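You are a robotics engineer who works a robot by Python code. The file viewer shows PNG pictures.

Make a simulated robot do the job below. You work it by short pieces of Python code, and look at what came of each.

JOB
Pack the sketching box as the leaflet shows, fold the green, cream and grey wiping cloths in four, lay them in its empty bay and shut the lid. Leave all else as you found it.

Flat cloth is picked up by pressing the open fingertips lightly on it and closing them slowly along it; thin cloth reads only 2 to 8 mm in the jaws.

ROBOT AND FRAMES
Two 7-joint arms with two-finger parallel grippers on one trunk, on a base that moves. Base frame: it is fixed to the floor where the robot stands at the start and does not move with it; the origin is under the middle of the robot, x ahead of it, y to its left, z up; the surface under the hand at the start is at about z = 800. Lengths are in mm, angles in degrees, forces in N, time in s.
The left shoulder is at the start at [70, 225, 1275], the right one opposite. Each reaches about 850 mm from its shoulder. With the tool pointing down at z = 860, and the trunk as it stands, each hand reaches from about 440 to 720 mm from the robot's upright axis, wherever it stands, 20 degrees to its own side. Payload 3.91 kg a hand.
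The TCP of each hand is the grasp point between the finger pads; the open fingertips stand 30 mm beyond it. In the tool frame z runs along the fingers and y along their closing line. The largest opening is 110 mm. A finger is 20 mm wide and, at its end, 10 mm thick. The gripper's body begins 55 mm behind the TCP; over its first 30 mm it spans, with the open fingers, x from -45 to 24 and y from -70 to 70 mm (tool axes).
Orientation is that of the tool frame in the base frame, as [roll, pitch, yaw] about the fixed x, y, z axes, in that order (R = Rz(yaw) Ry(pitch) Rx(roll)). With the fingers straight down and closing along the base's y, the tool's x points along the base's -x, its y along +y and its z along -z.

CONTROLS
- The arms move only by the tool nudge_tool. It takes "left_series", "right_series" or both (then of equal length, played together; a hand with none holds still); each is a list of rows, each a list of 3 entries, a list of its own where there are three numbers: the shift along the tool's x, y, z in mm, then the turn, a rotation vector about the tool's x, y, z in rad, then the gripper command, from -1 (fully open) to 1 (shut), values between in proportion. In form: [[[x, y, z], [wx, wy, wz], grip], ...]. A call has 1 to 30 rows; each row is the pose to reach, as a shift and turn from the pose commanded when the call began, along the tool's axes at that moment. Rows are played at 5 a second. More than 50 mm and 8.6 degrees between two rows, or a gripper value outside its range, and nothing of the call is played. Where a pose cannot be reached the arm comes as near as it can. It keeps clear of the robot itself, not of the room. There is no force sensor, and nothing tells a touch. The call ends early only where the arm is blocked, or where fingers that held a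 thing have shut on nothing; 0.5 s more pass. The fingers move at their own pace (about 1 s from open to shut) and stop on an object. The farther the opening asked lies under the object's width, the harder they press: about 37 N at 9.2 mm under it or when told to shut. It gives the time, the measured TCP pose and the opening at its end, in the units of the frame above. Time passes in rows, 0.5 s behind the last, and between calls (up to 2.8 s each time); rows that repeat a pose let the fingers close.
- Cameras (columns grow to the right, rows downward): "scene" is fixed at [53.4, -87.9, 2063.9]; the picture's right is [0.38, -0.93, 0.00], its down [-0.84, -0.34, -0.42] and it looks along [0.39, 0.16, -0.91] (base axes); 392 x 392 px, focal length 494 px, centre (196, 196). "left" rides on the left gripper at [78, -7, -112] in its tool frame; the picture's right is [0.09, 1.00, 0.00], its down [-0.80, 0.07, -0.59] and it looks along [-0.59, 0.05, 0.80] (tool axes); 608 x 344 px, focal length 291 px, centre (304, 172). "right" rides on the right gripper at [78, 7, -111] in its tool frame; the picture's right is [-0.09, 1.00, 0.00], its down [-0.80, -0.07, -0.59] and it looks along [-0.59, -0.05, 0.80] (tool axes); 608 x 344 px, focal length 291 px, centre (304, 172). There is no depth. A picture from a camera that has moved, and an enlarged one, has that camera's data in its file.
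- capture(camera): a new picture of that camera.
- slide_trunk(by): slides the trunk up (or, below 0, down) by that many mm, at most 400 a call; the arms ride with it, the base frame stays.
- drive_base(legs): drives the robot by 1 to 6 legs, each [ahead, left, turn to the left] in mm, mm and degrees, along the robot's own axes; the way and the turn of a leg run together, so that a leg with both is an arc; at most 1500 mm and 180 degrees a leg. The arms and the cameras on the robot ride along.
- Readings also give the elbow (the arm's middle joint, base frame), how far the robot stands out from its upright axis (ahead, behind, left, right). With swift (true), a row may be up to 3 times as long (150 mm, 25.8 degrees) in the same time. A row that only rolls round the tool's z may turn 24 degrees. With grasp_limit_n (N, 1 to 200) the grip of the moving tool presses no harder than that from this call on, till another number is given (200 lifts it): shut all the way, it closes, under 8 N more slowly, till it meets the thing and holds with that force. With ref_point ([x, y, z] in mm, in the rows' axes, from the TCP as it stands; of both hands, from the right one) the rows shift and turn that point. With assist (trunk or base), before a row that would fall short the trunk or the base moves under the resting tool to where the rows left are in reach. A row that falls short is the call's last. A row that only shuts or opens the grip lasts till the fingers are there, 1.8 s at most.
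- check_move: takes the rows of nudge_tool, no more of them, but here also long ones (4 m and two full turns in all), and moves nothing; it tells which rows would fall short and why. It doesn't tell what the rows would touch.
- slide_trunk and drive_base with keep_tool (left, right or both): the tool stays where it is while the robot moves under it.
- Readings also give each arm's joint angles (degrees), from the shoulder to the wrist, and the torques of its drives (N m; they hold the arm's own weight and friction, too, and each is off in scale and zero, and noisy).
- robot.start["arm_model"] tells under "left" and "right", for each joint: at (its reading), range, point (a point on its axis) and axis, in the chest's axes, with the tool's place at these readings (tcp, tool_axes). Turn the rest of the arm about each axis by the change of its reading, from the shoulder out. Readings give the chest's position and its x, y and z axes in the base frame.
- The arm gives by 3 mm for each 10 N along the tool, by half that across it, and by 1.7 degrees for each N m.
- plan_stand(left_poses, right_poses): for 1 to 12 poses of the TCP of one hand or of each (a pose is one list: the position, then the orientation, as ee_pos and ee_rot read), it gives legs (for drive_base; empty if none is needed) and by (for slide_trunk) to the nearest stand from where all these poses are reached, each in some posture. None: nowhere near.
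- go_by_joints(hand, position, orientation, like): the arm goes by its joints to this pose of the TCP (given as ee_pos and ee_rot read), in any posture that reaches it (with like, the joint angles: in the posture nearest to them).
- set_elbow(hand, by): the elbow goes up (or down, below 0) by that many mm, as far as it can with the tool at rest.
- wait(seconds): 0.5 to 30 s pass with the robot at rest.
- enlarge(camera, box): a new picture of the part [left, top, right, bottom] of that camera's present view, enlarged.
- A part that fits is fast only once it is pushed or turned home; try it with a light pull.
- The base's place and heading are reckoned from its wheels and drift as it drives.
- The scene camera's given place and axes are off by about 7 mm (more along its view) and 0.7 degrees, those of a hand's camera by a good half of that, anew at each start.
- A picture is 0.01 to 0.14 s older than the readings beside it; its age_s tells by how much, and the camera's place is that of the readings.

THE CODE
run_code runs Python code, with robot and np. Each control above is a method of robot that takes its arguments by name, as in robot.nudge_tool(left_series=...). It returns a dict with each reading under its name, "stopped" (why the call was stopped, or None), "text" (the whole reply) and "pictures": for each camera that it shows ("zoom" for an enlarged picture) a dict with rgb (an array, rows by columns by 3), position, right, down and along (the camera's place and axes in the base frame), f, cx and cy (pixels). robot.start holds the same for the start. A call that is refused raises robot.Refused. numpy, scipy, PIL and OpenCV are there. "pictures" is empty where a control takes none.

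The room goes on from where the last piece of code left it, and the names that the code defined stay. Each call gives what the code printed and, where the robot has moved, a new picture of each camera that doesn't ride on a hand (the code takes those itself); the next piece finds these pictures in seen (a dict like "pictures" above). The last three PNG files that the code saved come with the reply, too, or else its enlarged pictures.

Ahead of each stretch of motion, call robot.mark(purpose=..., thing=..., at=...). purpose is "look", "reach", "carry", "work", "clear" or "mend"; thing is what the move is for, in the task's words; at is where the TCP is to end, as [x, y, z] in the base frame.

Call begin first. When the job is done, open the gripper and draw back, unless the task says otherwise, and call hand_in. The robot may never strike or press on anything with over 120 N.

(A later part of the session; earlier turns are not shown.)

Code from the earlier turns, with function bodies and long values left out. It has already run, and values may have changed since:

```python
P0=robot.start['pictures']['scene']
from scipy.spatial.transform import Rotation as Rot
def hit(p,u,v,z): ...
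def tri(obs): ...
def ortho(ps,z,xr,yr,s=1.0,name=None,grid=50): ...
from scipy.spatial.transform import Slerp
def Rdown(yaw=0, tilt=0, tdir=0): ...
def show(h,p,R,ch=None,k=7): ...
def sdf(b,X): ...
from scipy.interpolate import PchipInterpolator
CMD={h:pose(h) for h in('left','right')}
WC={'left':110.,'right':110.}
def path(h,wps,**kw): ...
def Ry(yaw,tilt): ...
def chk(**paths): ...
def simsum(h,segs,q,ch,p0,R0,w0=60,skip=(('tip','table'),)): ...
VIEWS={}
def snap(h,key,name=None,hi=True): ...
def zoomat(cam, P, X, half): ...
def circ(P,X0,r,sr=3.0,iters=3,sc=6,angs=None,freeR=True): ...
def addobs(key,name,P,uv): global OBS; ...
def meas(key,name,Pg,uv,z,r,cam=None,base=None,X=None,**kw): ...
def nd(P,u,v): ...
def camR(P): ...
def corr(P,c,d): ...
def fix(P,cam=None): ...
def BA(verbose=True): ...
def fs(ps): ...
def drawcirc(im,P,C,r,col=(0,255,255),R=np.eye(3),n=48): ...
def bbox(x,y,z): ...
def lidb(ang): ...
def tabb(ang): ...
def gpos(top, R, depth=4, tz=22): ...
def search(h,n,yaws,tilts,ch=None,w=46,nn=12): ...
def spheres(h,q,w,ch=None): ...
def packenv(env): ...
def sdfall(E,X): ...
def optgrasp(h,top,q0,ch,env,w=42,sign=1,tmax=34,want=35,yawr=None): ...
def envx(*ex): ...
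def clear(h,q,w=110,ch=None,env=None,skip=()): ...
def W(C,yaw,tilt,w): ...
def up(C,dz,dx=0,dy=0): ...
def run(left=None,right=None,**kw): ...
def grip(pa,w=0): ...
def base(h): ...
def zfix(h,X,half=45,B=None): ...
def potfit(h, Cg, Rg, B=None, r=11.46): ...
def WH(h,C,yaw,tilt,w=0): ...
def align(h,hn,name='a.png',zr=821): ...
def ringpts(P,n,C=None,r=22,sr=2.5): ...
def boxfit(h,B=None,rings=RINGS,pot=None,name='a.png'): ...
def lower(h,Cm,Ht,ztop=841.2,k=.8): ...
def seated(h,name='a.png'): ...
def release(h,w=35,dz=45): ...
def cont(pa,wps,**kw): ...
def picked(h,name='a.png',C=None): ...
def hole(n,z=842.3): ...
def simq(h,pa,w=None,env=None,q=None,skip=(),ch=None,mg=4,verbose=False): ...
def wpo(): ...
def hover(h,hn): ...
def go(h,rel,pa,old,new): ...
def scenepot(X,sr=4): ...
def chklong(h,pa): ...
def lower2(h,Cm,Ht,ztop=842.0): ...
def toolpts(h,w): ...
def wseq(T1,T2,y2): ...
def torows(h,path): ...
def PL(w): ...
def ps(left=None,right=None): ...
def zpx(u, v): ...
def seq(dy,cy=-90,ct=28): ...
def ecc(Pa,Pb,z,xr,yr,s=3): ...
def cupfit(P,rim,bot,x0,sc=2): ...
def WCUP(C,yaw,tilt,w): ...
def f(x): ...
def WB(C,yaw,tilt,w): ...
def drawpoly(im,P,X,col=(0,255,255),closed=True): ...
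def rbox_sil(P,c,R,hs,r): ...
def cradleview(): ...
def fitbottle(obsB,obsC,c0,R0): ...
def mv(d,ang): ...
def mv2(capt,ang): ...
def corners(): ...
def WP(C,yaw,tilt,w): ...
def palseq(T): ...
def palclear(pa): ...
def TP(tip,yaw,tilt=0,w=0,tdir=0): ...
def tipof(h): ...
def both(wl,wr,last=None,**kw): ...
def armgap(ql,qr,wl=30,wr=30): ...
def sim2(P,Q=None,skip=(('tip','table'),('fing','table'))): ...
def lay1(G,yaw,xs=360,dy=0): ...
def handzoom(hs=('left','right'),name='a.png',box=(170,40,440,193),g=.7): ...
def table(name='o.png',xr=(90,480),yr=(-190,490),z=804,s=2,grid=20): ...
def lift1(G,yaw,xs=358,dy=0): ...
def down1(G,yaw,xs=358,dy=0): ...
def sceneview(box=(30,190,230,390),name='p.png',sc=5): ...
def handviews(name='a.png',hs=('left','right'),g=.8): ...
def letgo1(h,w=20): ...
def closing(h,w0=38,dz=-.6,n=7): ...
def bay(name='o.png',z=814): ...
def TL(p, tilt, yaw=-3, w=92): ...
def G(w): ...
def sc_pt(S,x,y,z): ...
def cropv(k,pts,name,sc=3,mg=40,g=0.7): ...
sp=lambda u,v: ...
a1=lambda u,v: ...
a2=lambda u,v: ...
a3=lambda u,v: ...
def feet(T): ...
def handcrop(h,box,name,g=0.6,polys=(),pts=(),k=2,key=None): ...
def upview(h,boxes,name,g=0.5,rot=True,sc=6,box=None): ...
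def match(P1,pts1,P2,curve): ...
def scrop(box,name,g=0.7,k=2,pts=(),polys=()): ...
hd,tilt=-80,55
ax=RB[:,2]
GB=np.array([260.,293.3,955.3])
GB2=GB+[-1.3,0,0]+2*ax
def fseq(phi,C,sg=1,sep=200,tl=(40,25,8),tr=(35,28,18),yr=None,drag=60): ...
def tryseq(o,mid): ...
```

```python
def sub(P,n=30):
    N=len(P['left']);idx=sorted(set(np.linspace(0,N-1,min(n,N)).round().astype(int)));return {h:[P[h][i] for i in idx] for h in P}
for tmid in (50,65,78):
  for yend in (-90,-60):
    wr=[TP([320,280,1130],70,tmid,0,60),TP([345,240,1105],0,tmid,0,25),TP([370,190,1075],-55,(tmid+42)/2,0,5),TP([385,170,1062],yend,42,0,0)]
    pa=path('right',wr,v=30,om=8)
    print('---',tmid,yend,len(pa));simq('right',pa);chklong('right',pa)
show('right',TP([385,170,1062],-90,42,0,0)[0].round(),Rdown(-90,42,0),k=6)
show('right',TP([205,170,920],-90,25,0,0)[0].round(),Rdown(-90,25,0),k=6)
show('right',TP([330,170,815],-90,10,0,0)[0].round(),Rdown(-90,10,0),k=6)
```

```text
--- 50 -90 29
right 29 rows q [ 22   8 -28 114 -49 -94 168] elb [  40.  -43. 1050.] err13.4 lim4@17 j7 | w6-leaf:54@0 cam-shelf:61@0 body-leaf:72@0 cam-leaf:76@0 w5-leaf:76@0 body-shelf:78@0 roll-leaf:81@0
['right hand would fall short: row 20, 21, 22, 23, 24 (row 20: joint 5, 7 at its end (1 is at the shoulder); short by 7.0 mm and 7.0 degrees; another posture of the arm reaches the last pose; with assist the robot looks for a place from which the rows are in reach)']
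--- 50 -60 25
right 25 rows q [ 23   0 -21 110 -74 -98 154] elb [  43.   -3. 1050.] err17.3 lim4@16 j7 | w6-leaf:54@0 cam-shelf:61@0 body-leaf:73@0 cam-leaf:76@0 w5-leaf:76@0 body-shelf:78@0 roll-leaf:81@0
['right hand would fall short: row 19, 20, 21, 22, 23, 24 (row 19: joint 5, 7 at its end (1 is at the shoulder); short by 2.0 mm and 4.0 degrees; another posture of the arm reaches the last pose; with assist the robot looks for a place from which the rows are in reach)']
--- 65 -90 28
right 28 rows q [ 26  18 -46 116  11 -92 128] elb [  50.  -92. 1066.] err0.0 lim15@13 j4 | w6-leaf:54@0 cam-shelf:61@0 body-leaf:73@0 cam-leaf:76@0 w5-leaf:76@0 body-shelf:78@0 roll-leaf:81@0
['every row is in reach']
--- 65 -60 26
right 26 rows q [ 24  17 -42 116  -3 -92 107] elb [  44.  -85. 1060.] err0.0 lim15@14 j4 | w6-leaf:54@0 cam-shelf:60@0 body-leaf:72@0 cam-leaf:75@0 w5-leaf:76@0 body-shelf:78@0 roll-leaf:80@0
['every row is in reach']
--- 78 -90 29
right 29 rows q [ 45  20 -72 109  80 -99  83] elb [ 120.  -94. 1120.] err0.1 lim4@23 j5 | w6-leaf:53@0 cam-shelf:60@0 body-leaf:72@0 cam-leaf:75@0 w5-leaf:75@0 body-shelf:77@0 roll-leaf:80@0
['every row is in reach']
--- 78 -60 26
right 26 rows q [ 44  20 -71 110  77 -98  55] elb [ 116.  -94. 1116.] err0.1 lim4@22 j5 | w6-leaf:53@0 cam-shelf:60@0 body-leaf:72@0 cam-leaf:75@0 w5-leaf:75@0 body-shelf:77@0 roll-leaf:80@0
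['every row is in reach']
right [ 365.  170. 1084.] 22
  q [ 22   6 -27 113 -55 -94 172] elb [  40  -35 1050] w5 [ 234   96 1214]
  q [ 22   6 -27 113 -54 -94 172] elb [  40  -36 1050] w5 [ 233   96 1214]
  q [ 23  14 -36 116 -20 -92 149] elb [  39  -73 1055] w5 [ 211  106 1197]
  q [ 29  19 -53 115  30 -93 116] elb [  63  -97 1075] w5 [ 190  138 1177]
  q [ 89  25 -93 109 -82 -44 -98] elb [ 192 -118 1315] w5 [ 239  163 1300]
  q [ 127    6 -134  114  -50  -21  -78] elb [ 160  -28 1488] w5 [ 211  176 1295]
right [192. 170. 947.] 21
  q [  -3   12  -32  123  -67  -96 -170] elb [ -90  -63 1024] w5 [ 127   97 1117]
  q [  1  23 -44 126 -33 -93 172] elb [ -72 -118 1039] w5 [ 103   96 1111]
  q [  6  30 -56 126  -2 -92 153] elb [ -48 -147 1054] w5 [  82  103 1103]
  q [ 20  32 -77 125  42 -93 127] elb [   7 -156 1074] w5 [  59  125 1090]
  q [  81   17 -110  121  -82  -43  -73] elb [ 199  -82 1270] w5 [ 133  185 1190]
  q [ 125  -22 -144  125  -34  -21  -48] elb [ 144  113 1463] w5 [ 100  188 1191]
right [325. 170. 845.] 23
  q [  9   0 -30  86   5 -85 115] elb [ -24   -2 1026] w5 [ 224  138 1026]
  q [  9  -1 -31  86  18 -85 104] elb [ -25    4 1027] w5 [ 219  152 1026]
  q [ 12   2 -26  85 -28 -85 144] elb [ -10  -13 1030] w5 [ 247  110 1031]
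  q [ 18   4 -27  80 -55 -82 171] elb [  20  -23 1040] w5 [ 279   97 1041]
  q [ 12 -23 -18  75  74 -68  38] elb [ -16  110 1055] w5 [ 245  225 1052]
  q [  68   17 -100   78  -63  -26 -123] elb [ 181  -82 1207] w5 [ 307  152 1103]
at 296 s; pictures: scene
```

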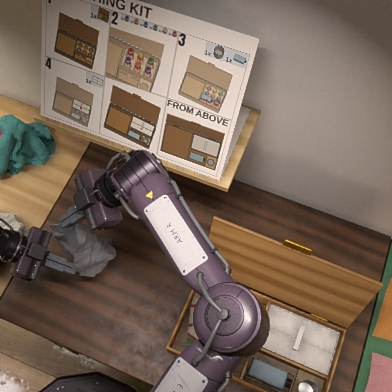

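```python
def sync(kl,kr,last=None,v=28,om=7.8,ease=(True,True),n=None):
    # keyframes of both hands share their times
    sl=last['left'] if last else (*CMD['left'],WC['left']);sr=last['right'] if last else (*CMD['right'],WC['right'])
    K={'left':[sl]+kl,'right':[sr]+kr};D={}
    for h,k in K.items():
        Ps=np.array([a[0] for a in k]);Rs=Rot.from_matrix(np.array([a[1] for a in k]));D[h]=(Ps,Rs,np.array([a[2] for a in k],float))
    d=np.max([np.maximum(np.linalg.norm(np.diff(Ps,axis=0),axis=1)/v,np.degrees((Rs[:-1].inv()*Rs[1:]).magnitude())/om) for Ps,Rs,_ in D.values()],0)
    t=np.r_[0,np.cumsum(np.maximum(d,1e-3))];N=n or int(np.ceil(t[-1]+.5*ease[0]+.9*ease[1]));wt=np.ones(N)
    if N>2:
        if ease[0]: wt[0]=.55
        if ease[1]: wt[-1]=.4;wt[-2]=.75
    si=np.clip(np.cumsum(wt)/wt.sum()*t[-1],0,t[-1]);out={}
    for h,(Ps,Rs,Ws) in D.items():
        fp=PchipInterpolator(t,Ps)
        out[h]=[(np.array(a),b,float(w)) for a,b,w in zip(fp(si),Slerp(t,Rs)(si).as_matrix(),np.interp(si,t,Ws))]
    return out
tips=lambda pa:np.array([p+30*R[:,2] for p,R,w in pa])
YR,YL=175,372
kr=[TP([320,280,1140],70,65,0,60),TP([345,240,1132],0,65,0,25),TP([372,195,1105],-55,54,0,5),TP([388,YR,1085],-90,42,0,0)]
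kl=[TP([258,310,975],-80,53,0,-76),TP([285,345,1015],-82,45,0,-55),TP([350,368,1060],-87,40,0,-18),TP([388,YL,1085],-90,42,0,0)]
PS=sync(kl,kr);print(len(PS['left']),np.linalg.norm(tips(PS['left'])-tips(PS['right']),axis=1).round())
Q=sim2(PS);chk(**sub(PS))
f2=lambda pts,last:sync([TP([x,YL,z],-90,t) for x,z,t in pts],[TP([x,YR,z],-90,t) for x,z,t in pts],last=last,v=22)
PM=f2([(385,1040,40),(330,990,36),(255,945,31),(208,922,28)],{h:PS[h][-1] for h in PS});Q=sim2(PM,Q)
PE=f2([(250,900,22),(300,858,14),(325,830,9),(328,816,8)],{h:PM[h][-1] for h in PM});Q=sim2(PE,Q)
chk(**sub({h:PS[h]+PM[h]+PE[h] for h in PS}));simq('right',PS['right'],verbose=True);
```

```text
29 [188. 188. 187. 185. 184. 183. 181. 180. 179. 178. 177. 175. 173. 171. 170. 169. 168. 168. 168. 169. 171. 174. 178. 182. 185. 189. 193. 196. 197.]
left 29 rows q [ 78  49 -75 119 -80 -43  61] elb [ 117.  652. 1277.] err0.1 lim4@23 j5 | tip-shelf:105@28 cam-shirts:108@0 body-shelf:110@28 fing-shelf:111@28 body-leaf:122@28 tip-leaf:124@28 fing-leaf:128@28
right 29 rows q [ 24  10 -35 116 -20 -96 146] elb [  48.  -55. 1056.] err0.1 lim13@14 j4 | w6-leaf:54@0 cam-shelf:60@0 body-leaf:72@0 cam-leaf:75@0 w5-leaf:76@0 body-shelf:78@0 roll-leaf:80@0
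  gap 44 ('body', 'cam', 28)
['every row is in reach']
left 13 rows q [ 58  55 -90 133 -72 -58  68] elb [  70.  671. 1218.] err0.1 lim6@0 j5 | body-shelf:106@1 tip-shelf:112@0 fing-shelf:114@0 body-leaf:121@1 tip-leaf:131@0 fing-leaf:133@0 tip-shirts:145@12
right 13 rows q [  9  30 -57 126 -15 -91 167] elb [ -34. -150. 1059.] err0.0 lim5@12 j7 | body-shelf:106@1 tip-shelf:112@0 fing-shelf:114@0 body-leaf:121@1 tip-leaf:131@0 fing-leaf:133@0 body-lid:146@2
  gap 44 ('body', 'cam', 1)
left 10 rows q [ 60  36 -88  85 -65 -28  42] elb [ 129.  600. 1192.] err0.0 lim13@0 j5 | body-table:90@9 cam-shirts:103@9 roll-table:120@9 body-shirts:121@9 w5-shelf:122@9 fing-shirts:127@8 tip-shirts:128@6
right 10 rows q [ 11  -1 -26  84 -20 -87 136] elb [ -13.   -1. 1029.] err0.0 lim9@0 j7 | body-table:90@9 body-lw:106@9 body-lid:109@9 body-bw:113@9 body-fw:117@6 roll-table:120@9 w5-lw:121@9
  gap 44 ('body', 'cam', 9)
['every row is in reach']
0 [ 317  276 1154] q [ 101   22 -104   81  -46   54   37] e0 elb [ 192 -106 1370] w6-leaf:54 cam-shelf:60 body-leaf:72
1 [ 315  274 1154] q [ 97  28 -99  88 -44  45  43] e0 elb [ 183 -135 1351] w6-leaf:73 cam-shelf:80 body-leaf:82
2 [ 312  272 1154] q [ 93  34 -95  94 -41  37  49] e0 elb [ 172 -160 1334] body-shelf:91 body-leaf:93 w6-leaf:94
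3 [ 310  270 1154] q [ 90  38 -92 100 -38  29  55] e0 elb [ 160 -180 1320] body-shelf:99 body-leaf:106 w6-leaf:115
4 [ 309  268 1154] q [ 87  42 -90 106 -34  21  60] e0 elb [ 148 -197 1309] body-shelf:106 body-leaf:120 w6-leaf:138
5 [ 308  265 1154] q [ 85  45 -89 111 -31  13  64] e0 elb [ 137 -210 1300] body-shelf:114 body-leaf:129 roll-shelf:153
6 [ 307  263 1153] q [ 82  48 -89 116 -28   4  68] e0 elb [ 127 -219 1292] body-shelf:123 body-leaf:138 fing-shelf:166
7 [ 307  260 1153] q [ 80  49 -88 120 -25  -5  72] e0 elb [ 119 -226 1286] body-shelf:133 body-leaf:148 tip-shelf:164
8 [ 306  258 1153] q [ 78  50 -88 124 -22 -14  75] e0 elb [ 114 -230 1279] body-shelf:143 body-leaf:156 tip-shelf:162
9 [ 307  255 1152] q [ 76  51 -88 126 -19 -21  79] e0 elb [ 112 -231 1273] body-shelf:151 tip-shelf:159 body-leaf:160
10 [ 307  252 1152] q [ 75  51 -88 128 -17 -27  83] e0 elb [ 110 -231 1266] body-shelf:155 tip-shelf:156 body-leaf:163
11 [ 309  248 1151] q [ 73  50 -88 129 -16 -34  88] e0 elb [ 110 -229 1260] tip-shelf:153 body-shelf:157 fing-shelf:165
12 [ 310  245 1150] q [ 71  49 -87 130 -15 -40  93] e0 elb [ 111 -226 1254] tip-shelf:149 body-shelf:159 fing-shelf:164
13 [ 313  241 1149] q [ 70  48 -86 130 -14 -46  99] e0 elb [ 114 -221 1248] tip-shelf:146 tip-leaf:161 fing-shelf:162
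14 [ 315  237 1148] q [ 68  47 -85 131 -15 -52 105] e0 elb [ 118 -215 1241] tip-shelf:143 tip-leaf:158 fing-shelf:161
15 [ 318  233 1146] q [ 66  45 -83 130 -18 -58 112] e0 elb [ 121 -208 1232] tip-shelf:140 tip-leaf:155 fing-shelf:159
16 [ 320  229 1145] q [ 63  42 -78 130 -24 -64 121] e0 elb [ 124 -198 1216] tip-shelf:138 tip-leaf:153 fing-shelf:158
17 [ 323  224 1143] q [ 58  40 -73 129 -29 -68 127] e0 elb [ 121 -189 1197] tip-shelf:135 tip-leaf:151 fing-shelf:157
18 [ 327  218 1140] q [ 52  37 -67 128 -33 -72 132] e0 elb [ 114 -178 1172] tip-shelf:132 tip-leaf:148 fing-shelf:154
19 [ 331  212 1136] q [ 46  34 -60 127 -35 -76 135] e0 elb [ 104 -165 1148] tip-shelf:127 tip-leaf:143 fing-shelf:149
20 [ 336  206 1132] q [ 41  31 -55 126 -35 -79 136] e0 elb [  93 -152 1126] tip-shelf:122 tip-leaf:138 fing-shelf:143
21 [ 341  201 1128] q [ 36  28 -51 125 -34 -83 138] e0 elb [  84 -138 1108] tip-shelf:117 tip-leaf:134 fing-shelf:137
22 [ 346  195 1124] q [ 33  25 -48 123 -32 -86 139] e0 elb [  75 -124 1094] tip-shelf:113 tip-leaf:131 fing-shelf:131
23 [ 350  191 1121] q [ 31  22 -45 122 -30 -89 140] e0 elb [  68 -110 1083] tip-shelf:111 fing-shelf:126 tip-leaf:128
24 [ 354  186 1118] q [ 28  19 -42 120 -28 -91 141] e0 elb [  62  -97 1074] tip-shelf:108 fing-shelf:122 tip-leaf:126
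25 [ 359  183 1114] q [ 27  16 -40 119 -25 -92 142] e0 elb [  56  -84 1067] tip-shelf:107 fing-shelf:118 tip-leaf:125
26 [ 363  179 1111] q [ 25  13 -37 118 -23 -94 144] e0 elb [  52  -70 1061] tip-shelf:106 fing-shelf:114 body-shelf:118
27 [ 366  176 1109] q [ 25  11 -36 116 -21 -95 145] e0 elb [  49  -61 1057] tip-shelf:105 fing-shelf:112 body-shelf:113
28 [ 368  175 1107] q [ 24  10 -35 116 -20 -96 146] e0 elb [  48  -55 1056] tip-shelf:105 body-shelf:110 fing-shelf:111
right 29 rows q [ 24  10 -35 116 -20 -96 146] elb [  48.  -55. 1056.] err0.1 lim13@14 j4 | w6-leaf:54@0 cam-shelf:60@0 body-leaf:72@0 cam-leaf:75@0 w5-leaf:76@0 body-shelf:78@0 roll-leaf:80@0
at 296 s; pictures: scene
```

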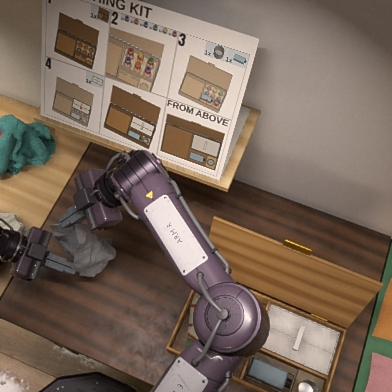

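```python
robot.mark(purpose='work',thing='grey wiping cloth',at=PS['right'][-1][0].round().tolist())
run(**PS)
snap('left','g6l','l.png');snap('right','g6r','r.png');sceneview((20,130,220,330),'p.png',sc=5)
```

```text
t 302.4 stopped None
left [367.4, 370.5, 1106.9] [137.9, 0.3, 89.9] w 1.7 q [ 70  48 -66 120 -84 -46  60] elb [110.0, 647.0, 1254.0] err [-0.5 -1.5 -0.4]
right [366.6, 174.8, 1107.5] [137.9, -0.1, 89.8] w 1.7 q [ 24  10 -35 116 -22 -96 148] elb [47.0, -57.0, 1055.0] err [-1.3 -0.2  0.2]
at 304 s; pictures: scene, l.png, r.png, p.png
```

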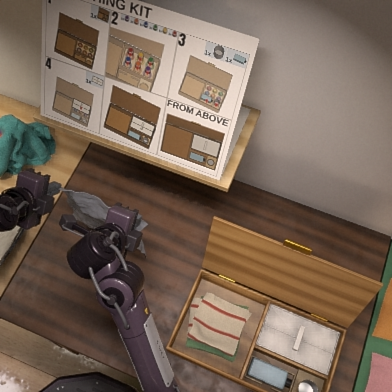

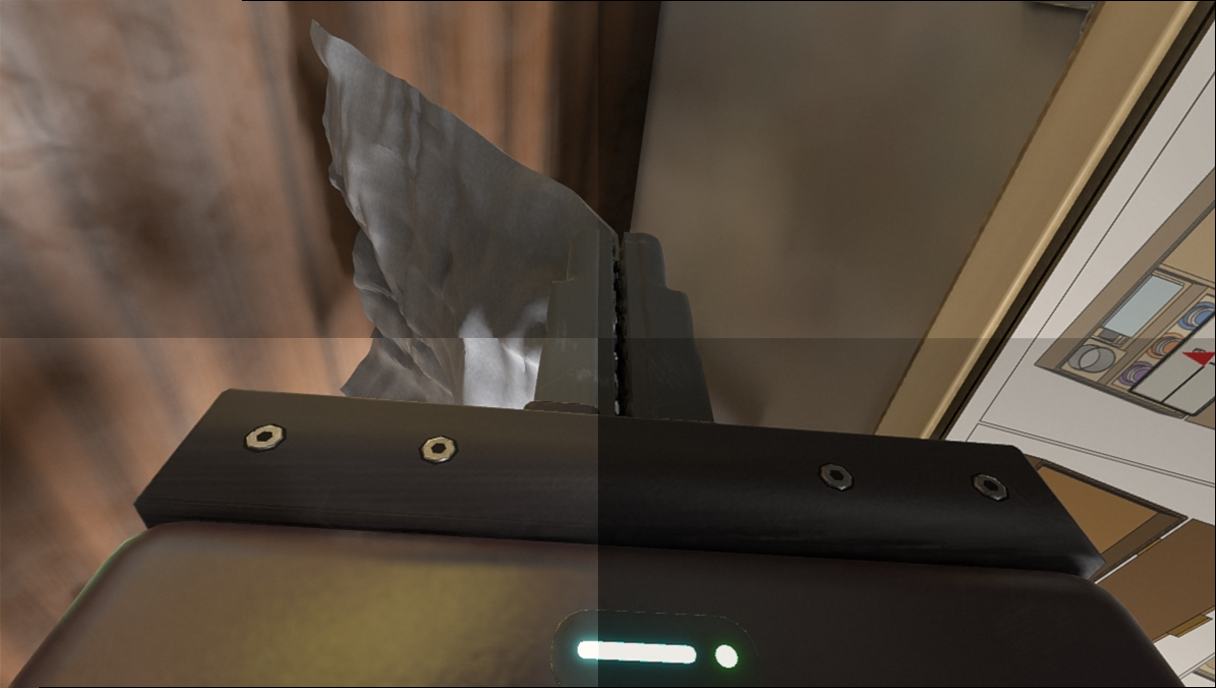

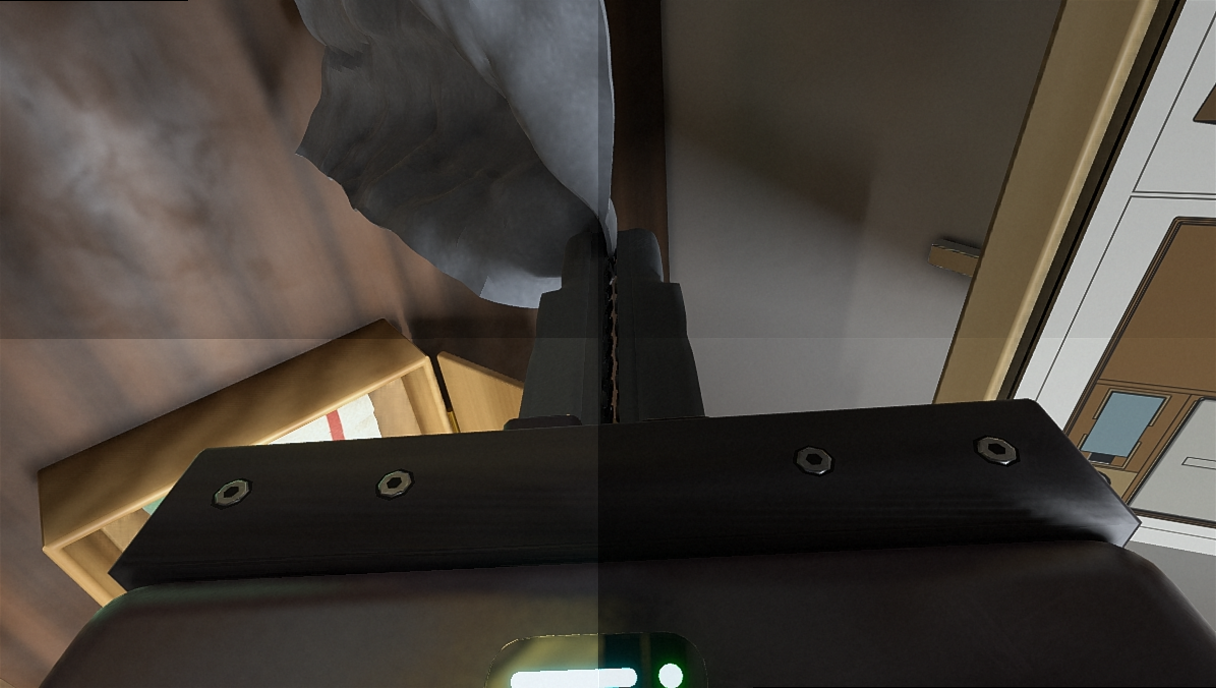

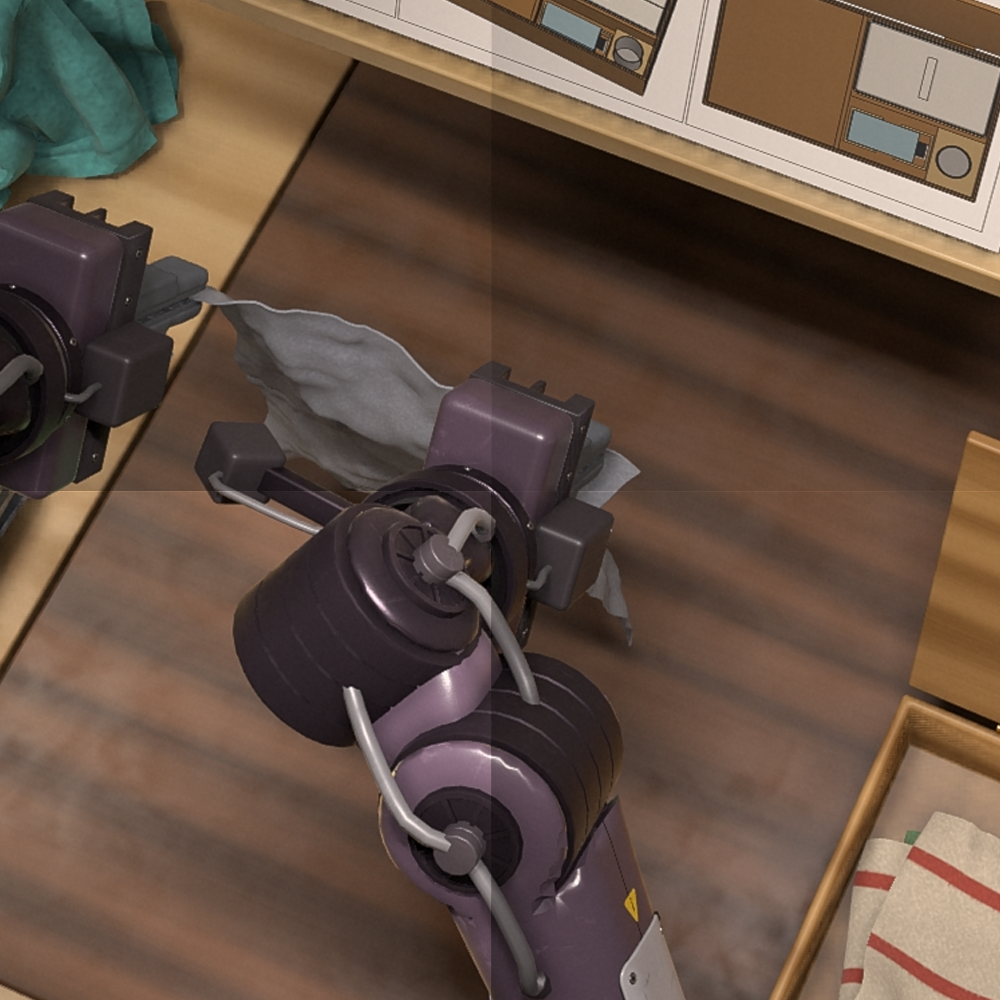

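```python
L6=fix(snap('left','g7l','l.png'));R6=fix(snap('right','g7r'))
Zs=scrop((52,170,152,270),'p.png',k=2.5)
Sf=fix(P0,'scene');L6a=fix(VIEWS['g6l']);R6a=fix(VIEWS['g6r']);s5=lambda u,v:(20+u/5,130+v/5)
D,e=tri([(L6a,340,391),(R6a,296,152),(Sf,*s5(632,643))]);print('D',D.round(1),np.round(e,1))
print('C at z',[hit(L6a,313,19,z).round(1) for z in (830,840,850)])
print('A',hit(Sf,*s5(640,471),1075).round(1),'top edge',[hit(Sf,*s5(u,v),1088).round().tolist() for u,v in ((205,293),(245,302),(330,315),(385,333),(440,385))])
print(tipof('left'),tipof('right'))
```

```text
D [371.6 167.  857.1] [1.5 0.9 0.8]
C at z [array([405.3, 387.3, 830. ]), array([401.9, 389. , 840. ]), array([398.4, 390.8, 850. ])]
A [ 388.4  150.4 1075. ] top edge [[388.0, 360.0, 1088.0], [391.0, 341.0, 1088.0], [399.0, 304.0, 1088.0], [401.0, 278.0, 1088.0], [388.0, 244.0, 1088.0]]
[ 387.51256452  370.34834798 1084.6410299 ] [ 386.71281165  174.76864274 1085.24075867]
at 304 s; pictures: l.png, p.png
```

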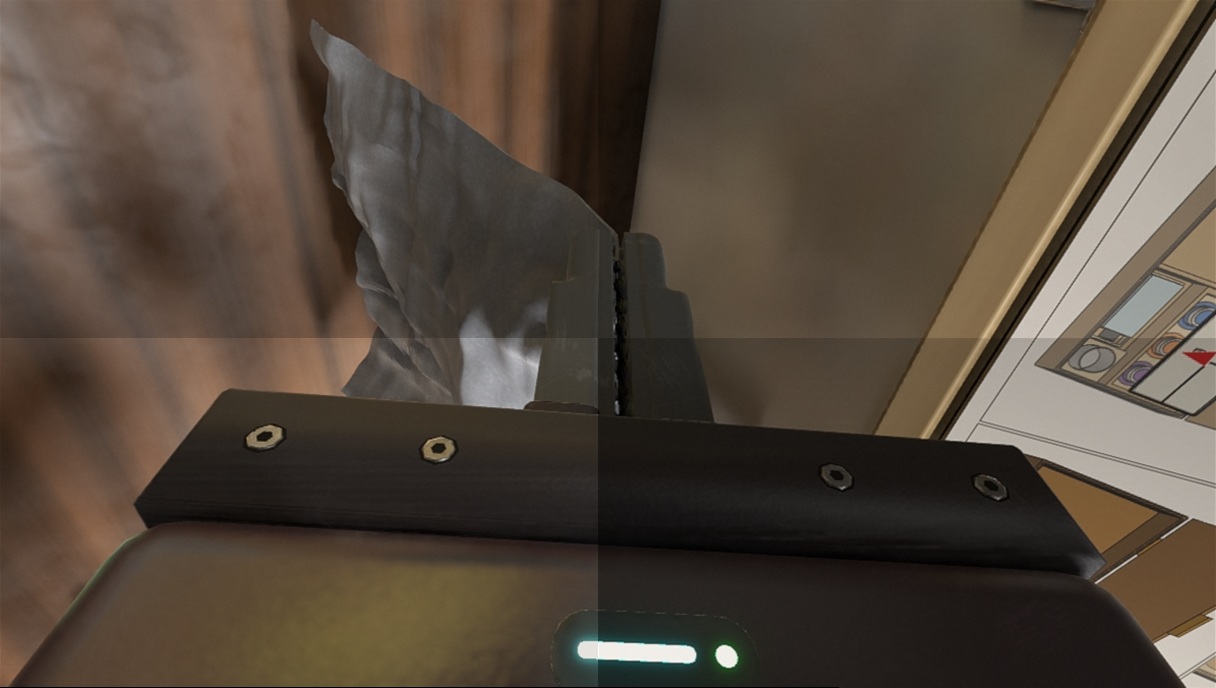

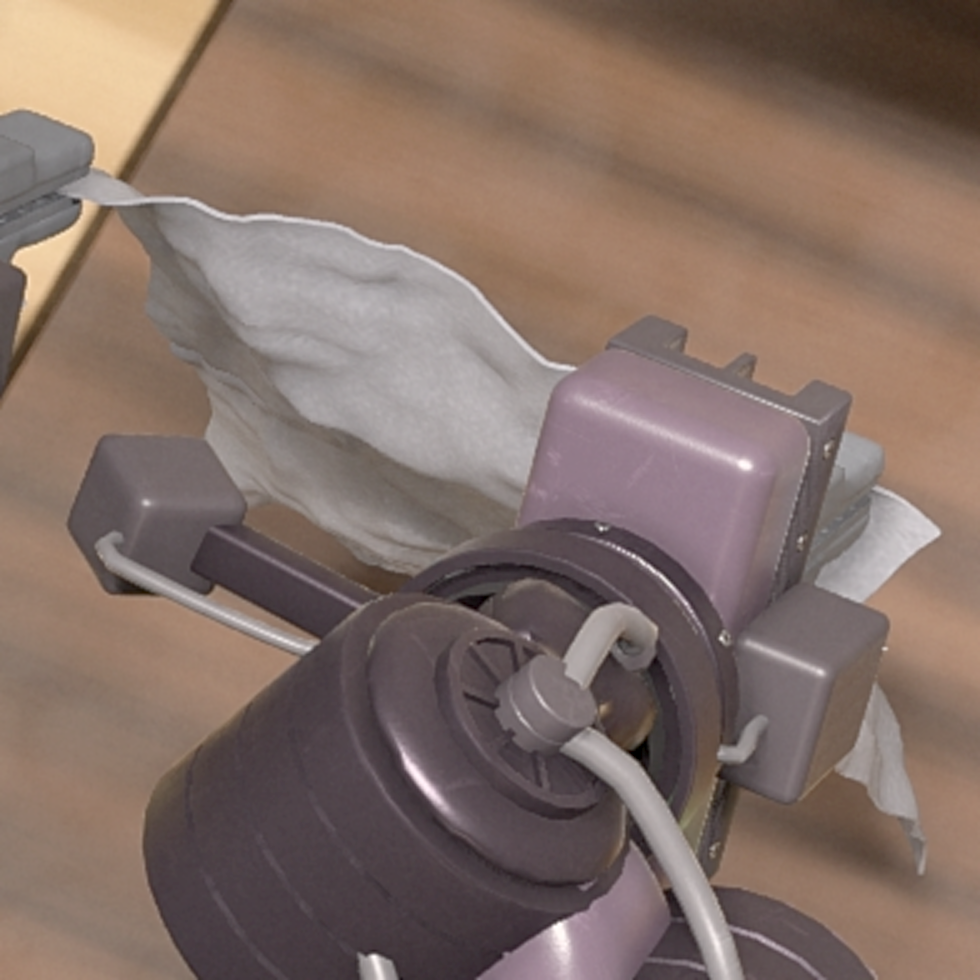

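```python
YR,YL=170,372
pts=[(400,1050,41),(372,1026,39),(322,998,36),(262,958,31),(210,922,28)]
PM=sync([TP([x,YL,z],-90,t) for x,z,t in pts],[TP([x,YR,z-4],-90,t) for x,z,t in pts],v=22)
sim2(PM);r=chk(**PM);assert 'every row' in r['text']
robot.mark(purpose='work',thing='grey wiping cloth',at=PM['right'][-1][0].round().tolist())
run(**PM)
snap('left','g8l','l.png');snap('right','g8r','r.png');S=table('o.png',xr=(120,440),yr=(80,460),z=802,s=3,grid=20)
```

```text
left 14 rows q [ 52  55 -82 132 -73 -59  65] elb [  58.  672. 1203.] err0.0 lim4@0 j5 | body-shelf:93@1 tip-shelf:104@0 fing-shelf:106@0 body-leaf:108@1 tip-leaf:123@0 fing-leaf:124@0 roll-shelf:144@1
right 14 rows q [  9  31 -56 126 -17 -90 168] elb [ -38. -153. 1059.] err0.1 lim4@13 j7 | body-shelf:93@1 tip-shelf:105@0 fing-shelf:107@0 body-leaf:108@1 tip-leaf:124@0 fing-leaf:125@0 body-lid:139@2
  gap 46 ('body', 'cam', 0)
['every row is in reach']
t 308.0 stopped None
left [195.6, 371.2, 948.2] [152.0, 0.2, 89.8] w 1.7 q [ 58  56 -89 133 -69 -58  65] elb [63.0, 672.0, 1221.0] err [-0.3 -0.8 -0.3]
right [195.9, 169.4, 944.0] [152.1, -0.2, 90.1] w 1.7 q [ 12  33 -63 126  -1 -90 158] elb [-26.0, -165.0, 1066.0] err [-0.  -0.6 -0.5]
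at 308 s; pictures: scene, l.png, r.png, o.png
```

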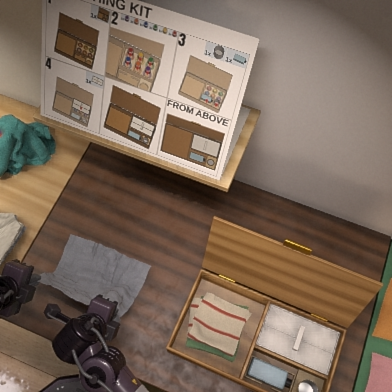

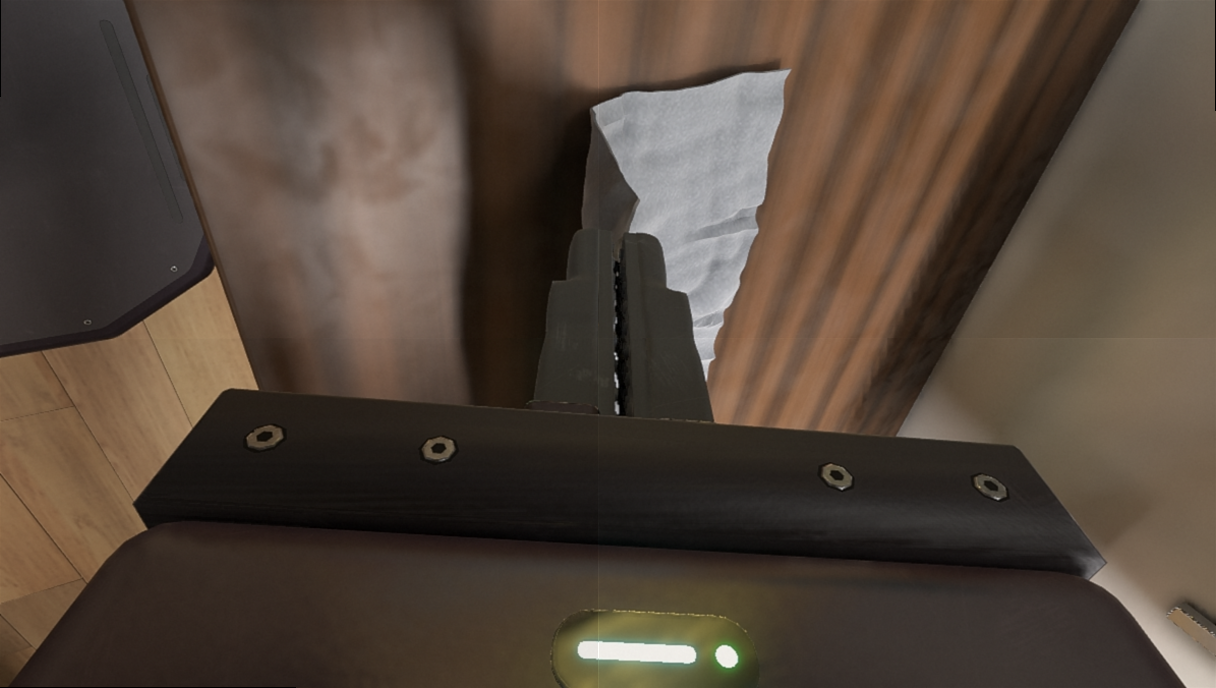

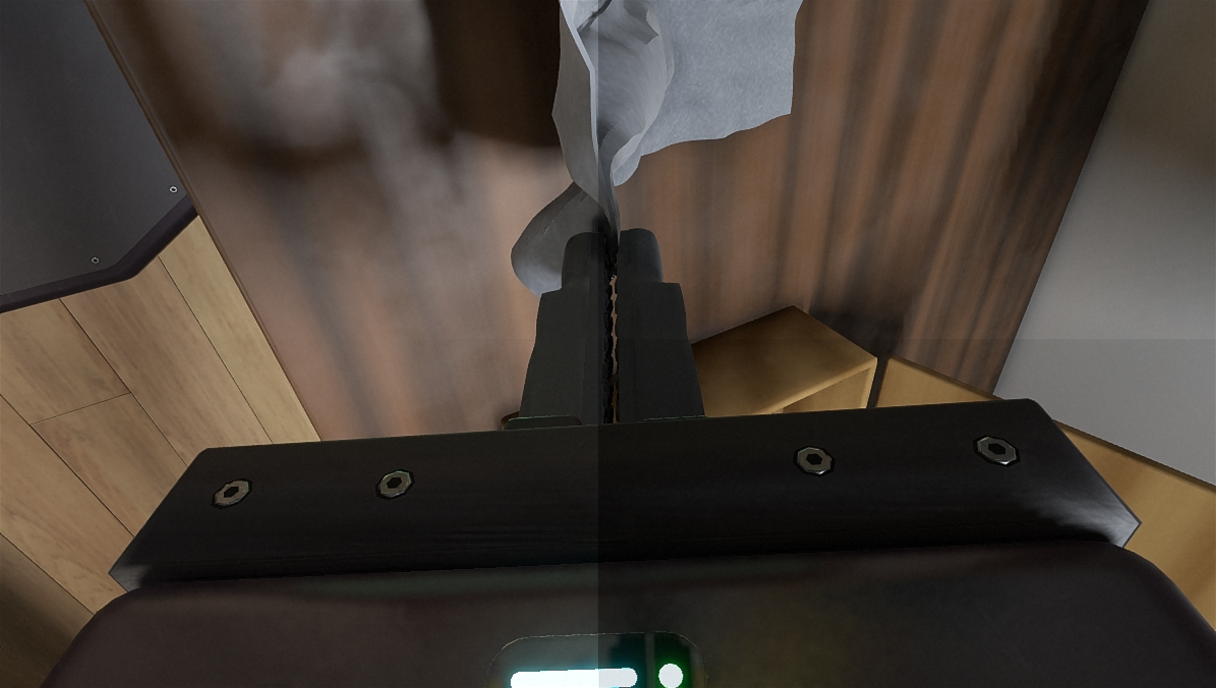

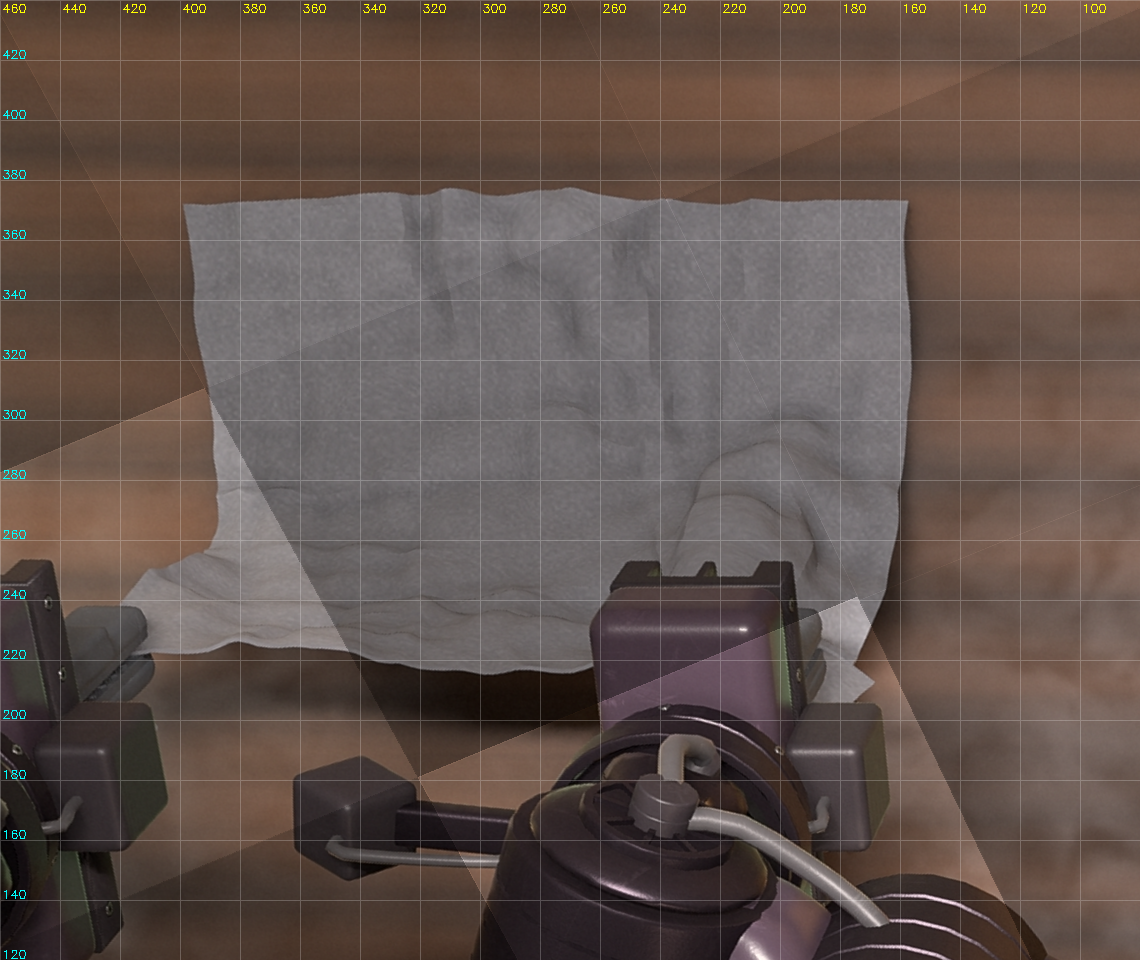

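```python
pts=[(245,926,22,10),(290,905,14,16),(327,874,7,18),(352,845,2,18),(361,830,0,18)]
PE=sync([TP([x,YL+dy+1,z],-90,t) for x,z,t,dy in pts],[TP([x-3,YR+dy,z-2],-90,t) for x,z,t,dy in pts],v=20)
sim2(PE);r=chk(**PE);assert 'every row' in r['text']
robot.mark(purpose='work',thing='grey wiping cloth',at=PE['right'][-1][0].round().tolist())
run(**PE)
snap('left','g9l','l.png');snap('right','g9r','r.png');S=table('o.png',xr=(180,440),yr=(80,460),z=804,s=3,grid=20)
```

```text
left 12 rows q [ 65  30 -85  68 -74 -17  35] elb [ 152.  570. 1204.] err0.0 lim9@5 j5 | w5-shelf:59@11 fore-shelf:75@11 w5-leaf:76@11 fore-leaf:92@11 w6-shelf:94@11 fing-shirts:108@11 tip-shirts:109@11
right 12 rows q [ 20  -9 -21  71  -5 -93 118] elb [  29.   40. 1050.] err0.1 lim14@11 j2 | w6-shelf:103@11 body-table:113@11 w6-lid:117@11 body-lid:119@11 w6-leaf:123@11 body-lw:125@11 body-bw:127@11
  gap 49 ('body', 'cam', 0)
["right hand would fall short: row 11, 12 (row 11: the arm would meet the robot's body; short by 4.0 mm and 1.0 degrees; another posture of the arm reaches the last pose; with assist the robot looks for a place from which the rows are in reach)"]
Traceback (most recent call last):
  File "code172", line 4, in <module>
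    sim2(PE);r=chk(**PE);assert 'every row' in r['text']
                                ^^^^^^^^^^^^^^^^^^^^^^^^
AssertionError
at 308 s; pictures: scene
```

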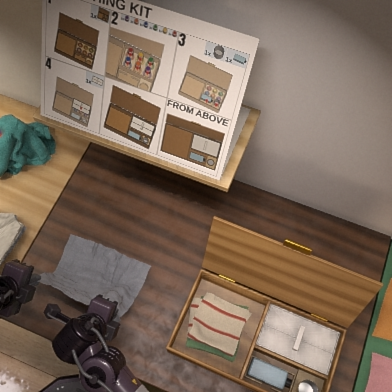

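```python
def foldpath(tr,tdr):
    pts=[(245,926,22,10),(290,905,14,16),(327,874,7,18),(352,845,2,18),(361,830,0,18)]
    kl=[TP([x,YL+dy+1,z],-90,t) for x,z,t,dy in pts];kr=[TP([x-3,YR+dy,z-2],-90,tr+(28-tr)*t/28,0,tdr*(1-t/28)) for x,z,t,dy in pts]
    PE=sync(kl,kr,v=20);fin=sync([TP([367,YL+19,811],-90,0,20),TP([372,YL+19,840],-90,0,20)],[TP([364,YR+18,811],-90,tr,20,tdr),TP([368,YR+18,840],-90,tr,20,tdr)],last={h:PE[h][-1] for h in PE},v=15)
    return PE,fin
for tr,tdr in ((6,0),(10,0),(6,60),(10,45)):
    PE,fin=foldpath(tr,tdr);print(tr,tdr);r=chk(**{h:PE[h]+fin[h] for h in PE})
```

```text
6 0
['every row is in reach']
10 0
['every row is in reach']
6 60
["right hand would fall short: row 10, 11, 12, 13, 14, 15, 16, 17 (row 10: the arm would meet the robot's body; short by 15.0 mm and 2.0 degrees; another posture of the arm reaches the last pose; with assist the robot looks for a place from which the rows are in reach)"]
10 45
['every row is in reach']
at 308 s; pictures: scene
```

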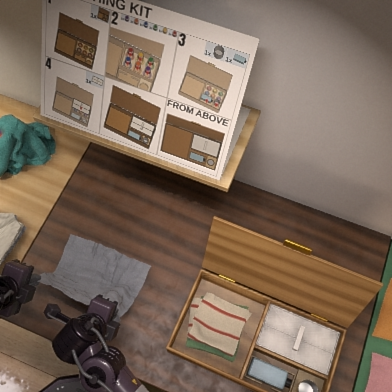

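```python
PE,fin=foldpath(9,0);r=chk(**{h:PE[h]+fin[h] for h in PE});assert 'every row' in r['text']
robot.mark(purpose='work',thing='grey wiping cloth',at=PE['right'][-1][0].round().tolist())
run(**PE)
snap('left','g9l','l.png');snap('right','g9r','r.png');S=table('o.png',xr=(180,440),yr=(80,460),z=804,s=3,grid=20)
```

```text
['every row is in reach']
t 311.6 stopped None
left [360.1, 390.0, 859.8] [179.9, -0.1, 89.8] w 1.7 q [ 64  31 -84  70 -74 -19  35] elb [148.0, 571.0, 1202.0] err [-0.9 -1.  -0.2]
right [353.1, 187.9, 857.1] [170.6, 0.0, 90.1] w 1.7 q [ 15  -3 -29  80  -4 -87 123] elb [5.0, 9.0, 1035.0] err [-0.2 -0.1 -0.5]
at 312 s; pictures: scene, l.png, r.png, o.png
```

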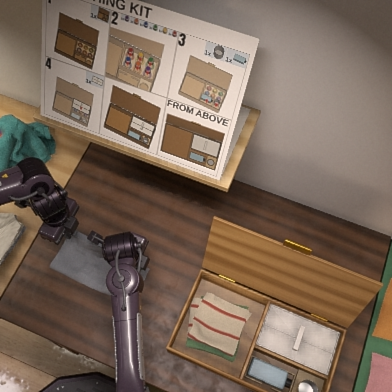

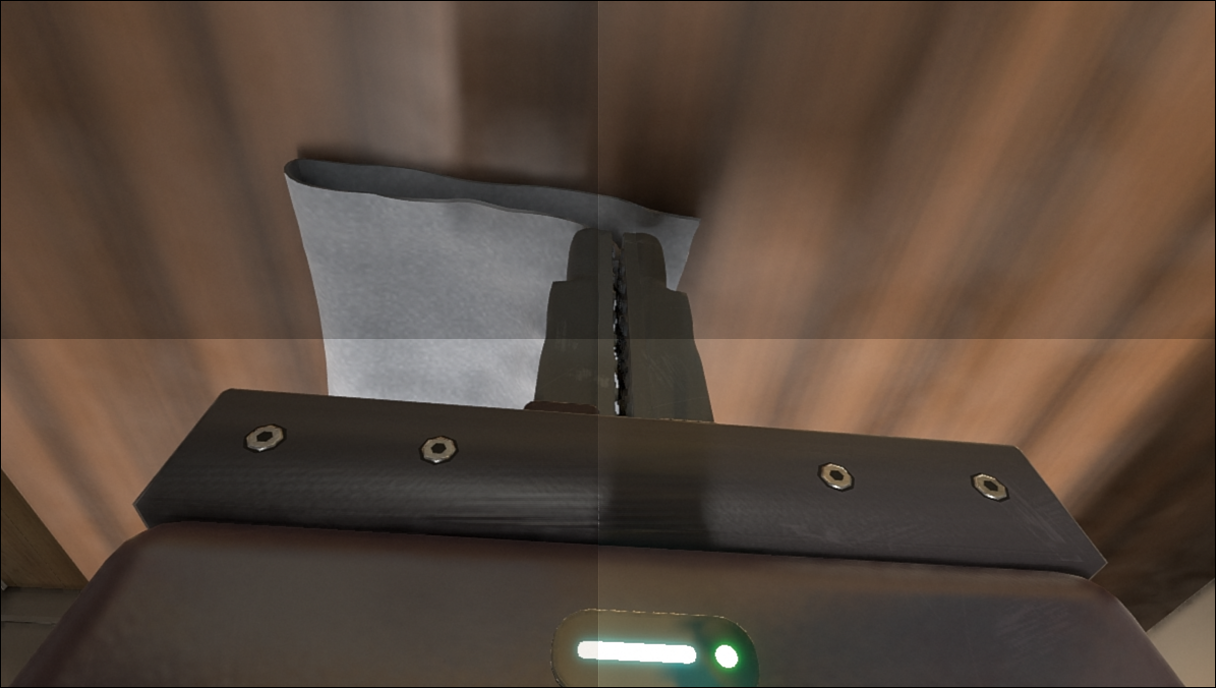

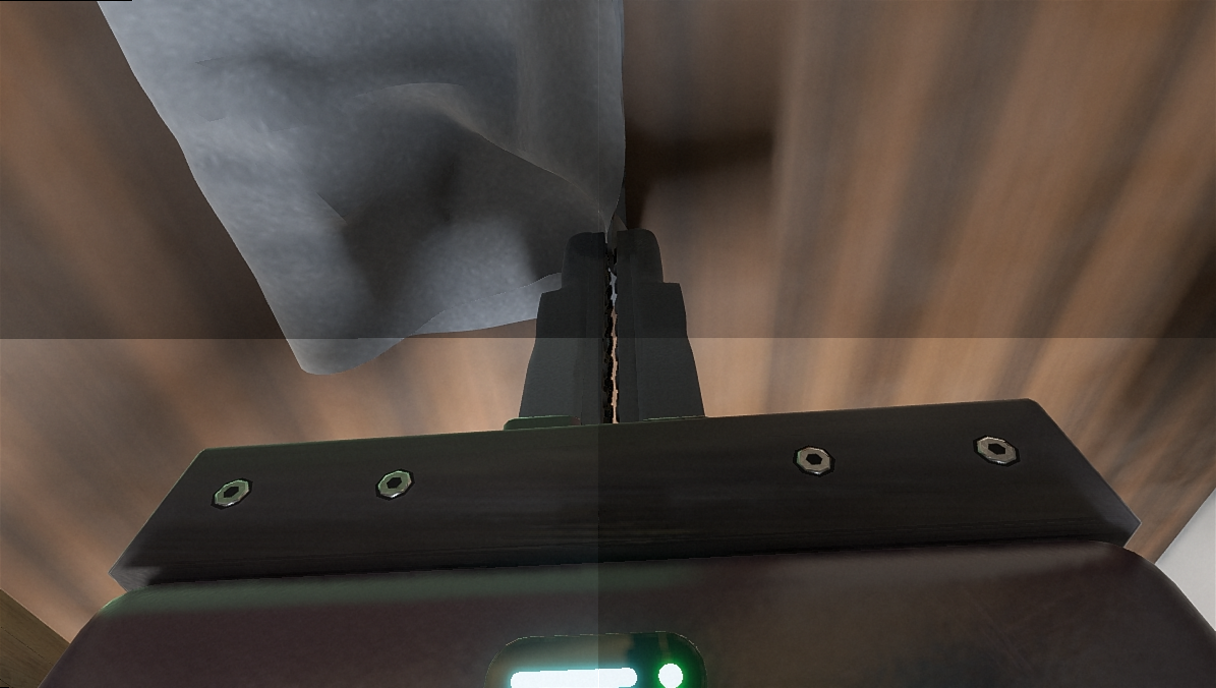

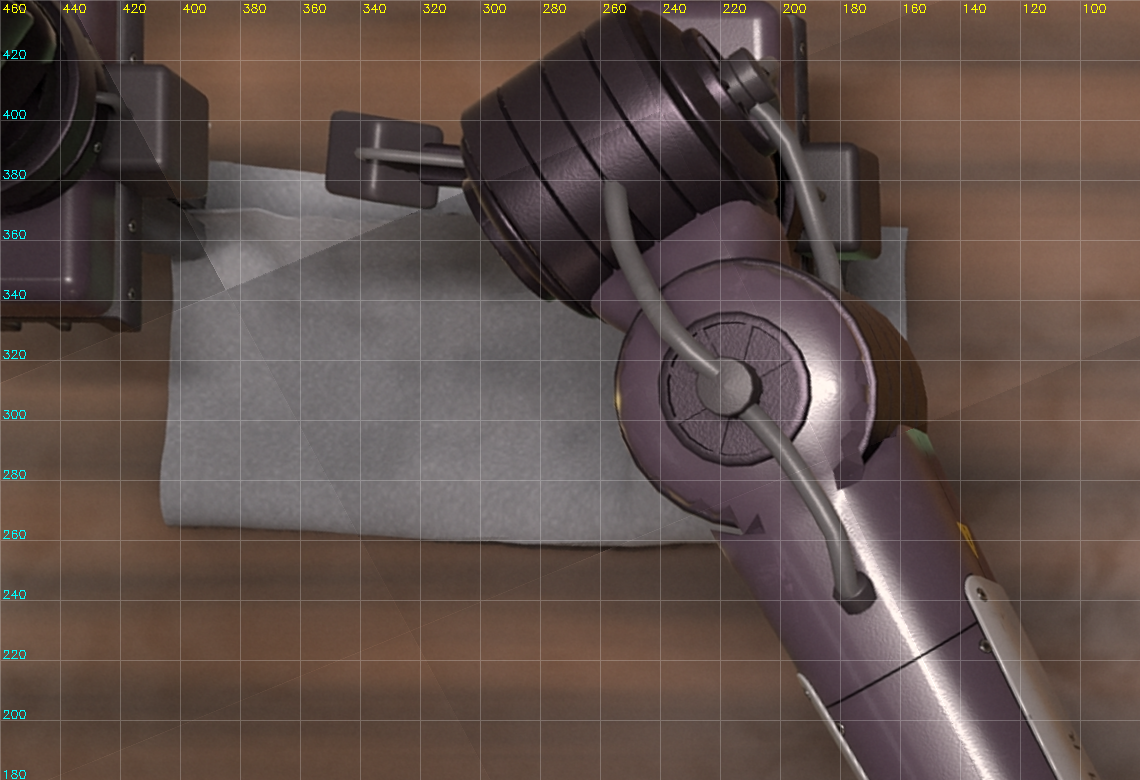

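```python
L9=fix(VIEWS['g9l']);R9=fix(VIEWS['g9r'])
print('C',hit(L9,701,219,802).round(1),'left fold',hit(L9,285,172,807).round(1),'lower edge',hit(L9,500,183,802).round(1))
for z in (803,810,818): print('right fold end',z,hit(R9,303,370,z).round(1),hit(R9,330,374,z).round(1),'mid',hit(R9,190,165,z).round(1),hit(R9,98,0,z).round(1),'lower side',hit(R9,480,328,802).round(1))
ortho(R9,805,(220,400),(120,300),4.5,'a.png',grid=20)
Zs=scrop((118,228,168,278),'p.png',k=2)
```

```text
C [387.4 393.2 802. ] left fold [263.2 398.1 807. ] lower edge [324.5 398.9 802. ]
right fold end 803 [257.  153.6 803. ] [264.4 150.3 803. ] mid [255.  221.9 803. ] [253.8 258.9 803. ] lower side [315.7 158.2 802. ]
right fold end 810 [260.6 158.3 810. ] [267.8 155.2 810. ] mid [258.7 223.8 810. ] [257.5 259.2 810. ] lower side [315.7 158.2 802. ]
right fold end 818 [264.8 163.7 818. ] [271.5 160.7 818. ] mid [263.  225.8 818. ] [261.8 259.4 818. ] lower side [315.7 158.2 802. ]
at 312 s; pictures: a.png, p.png
```

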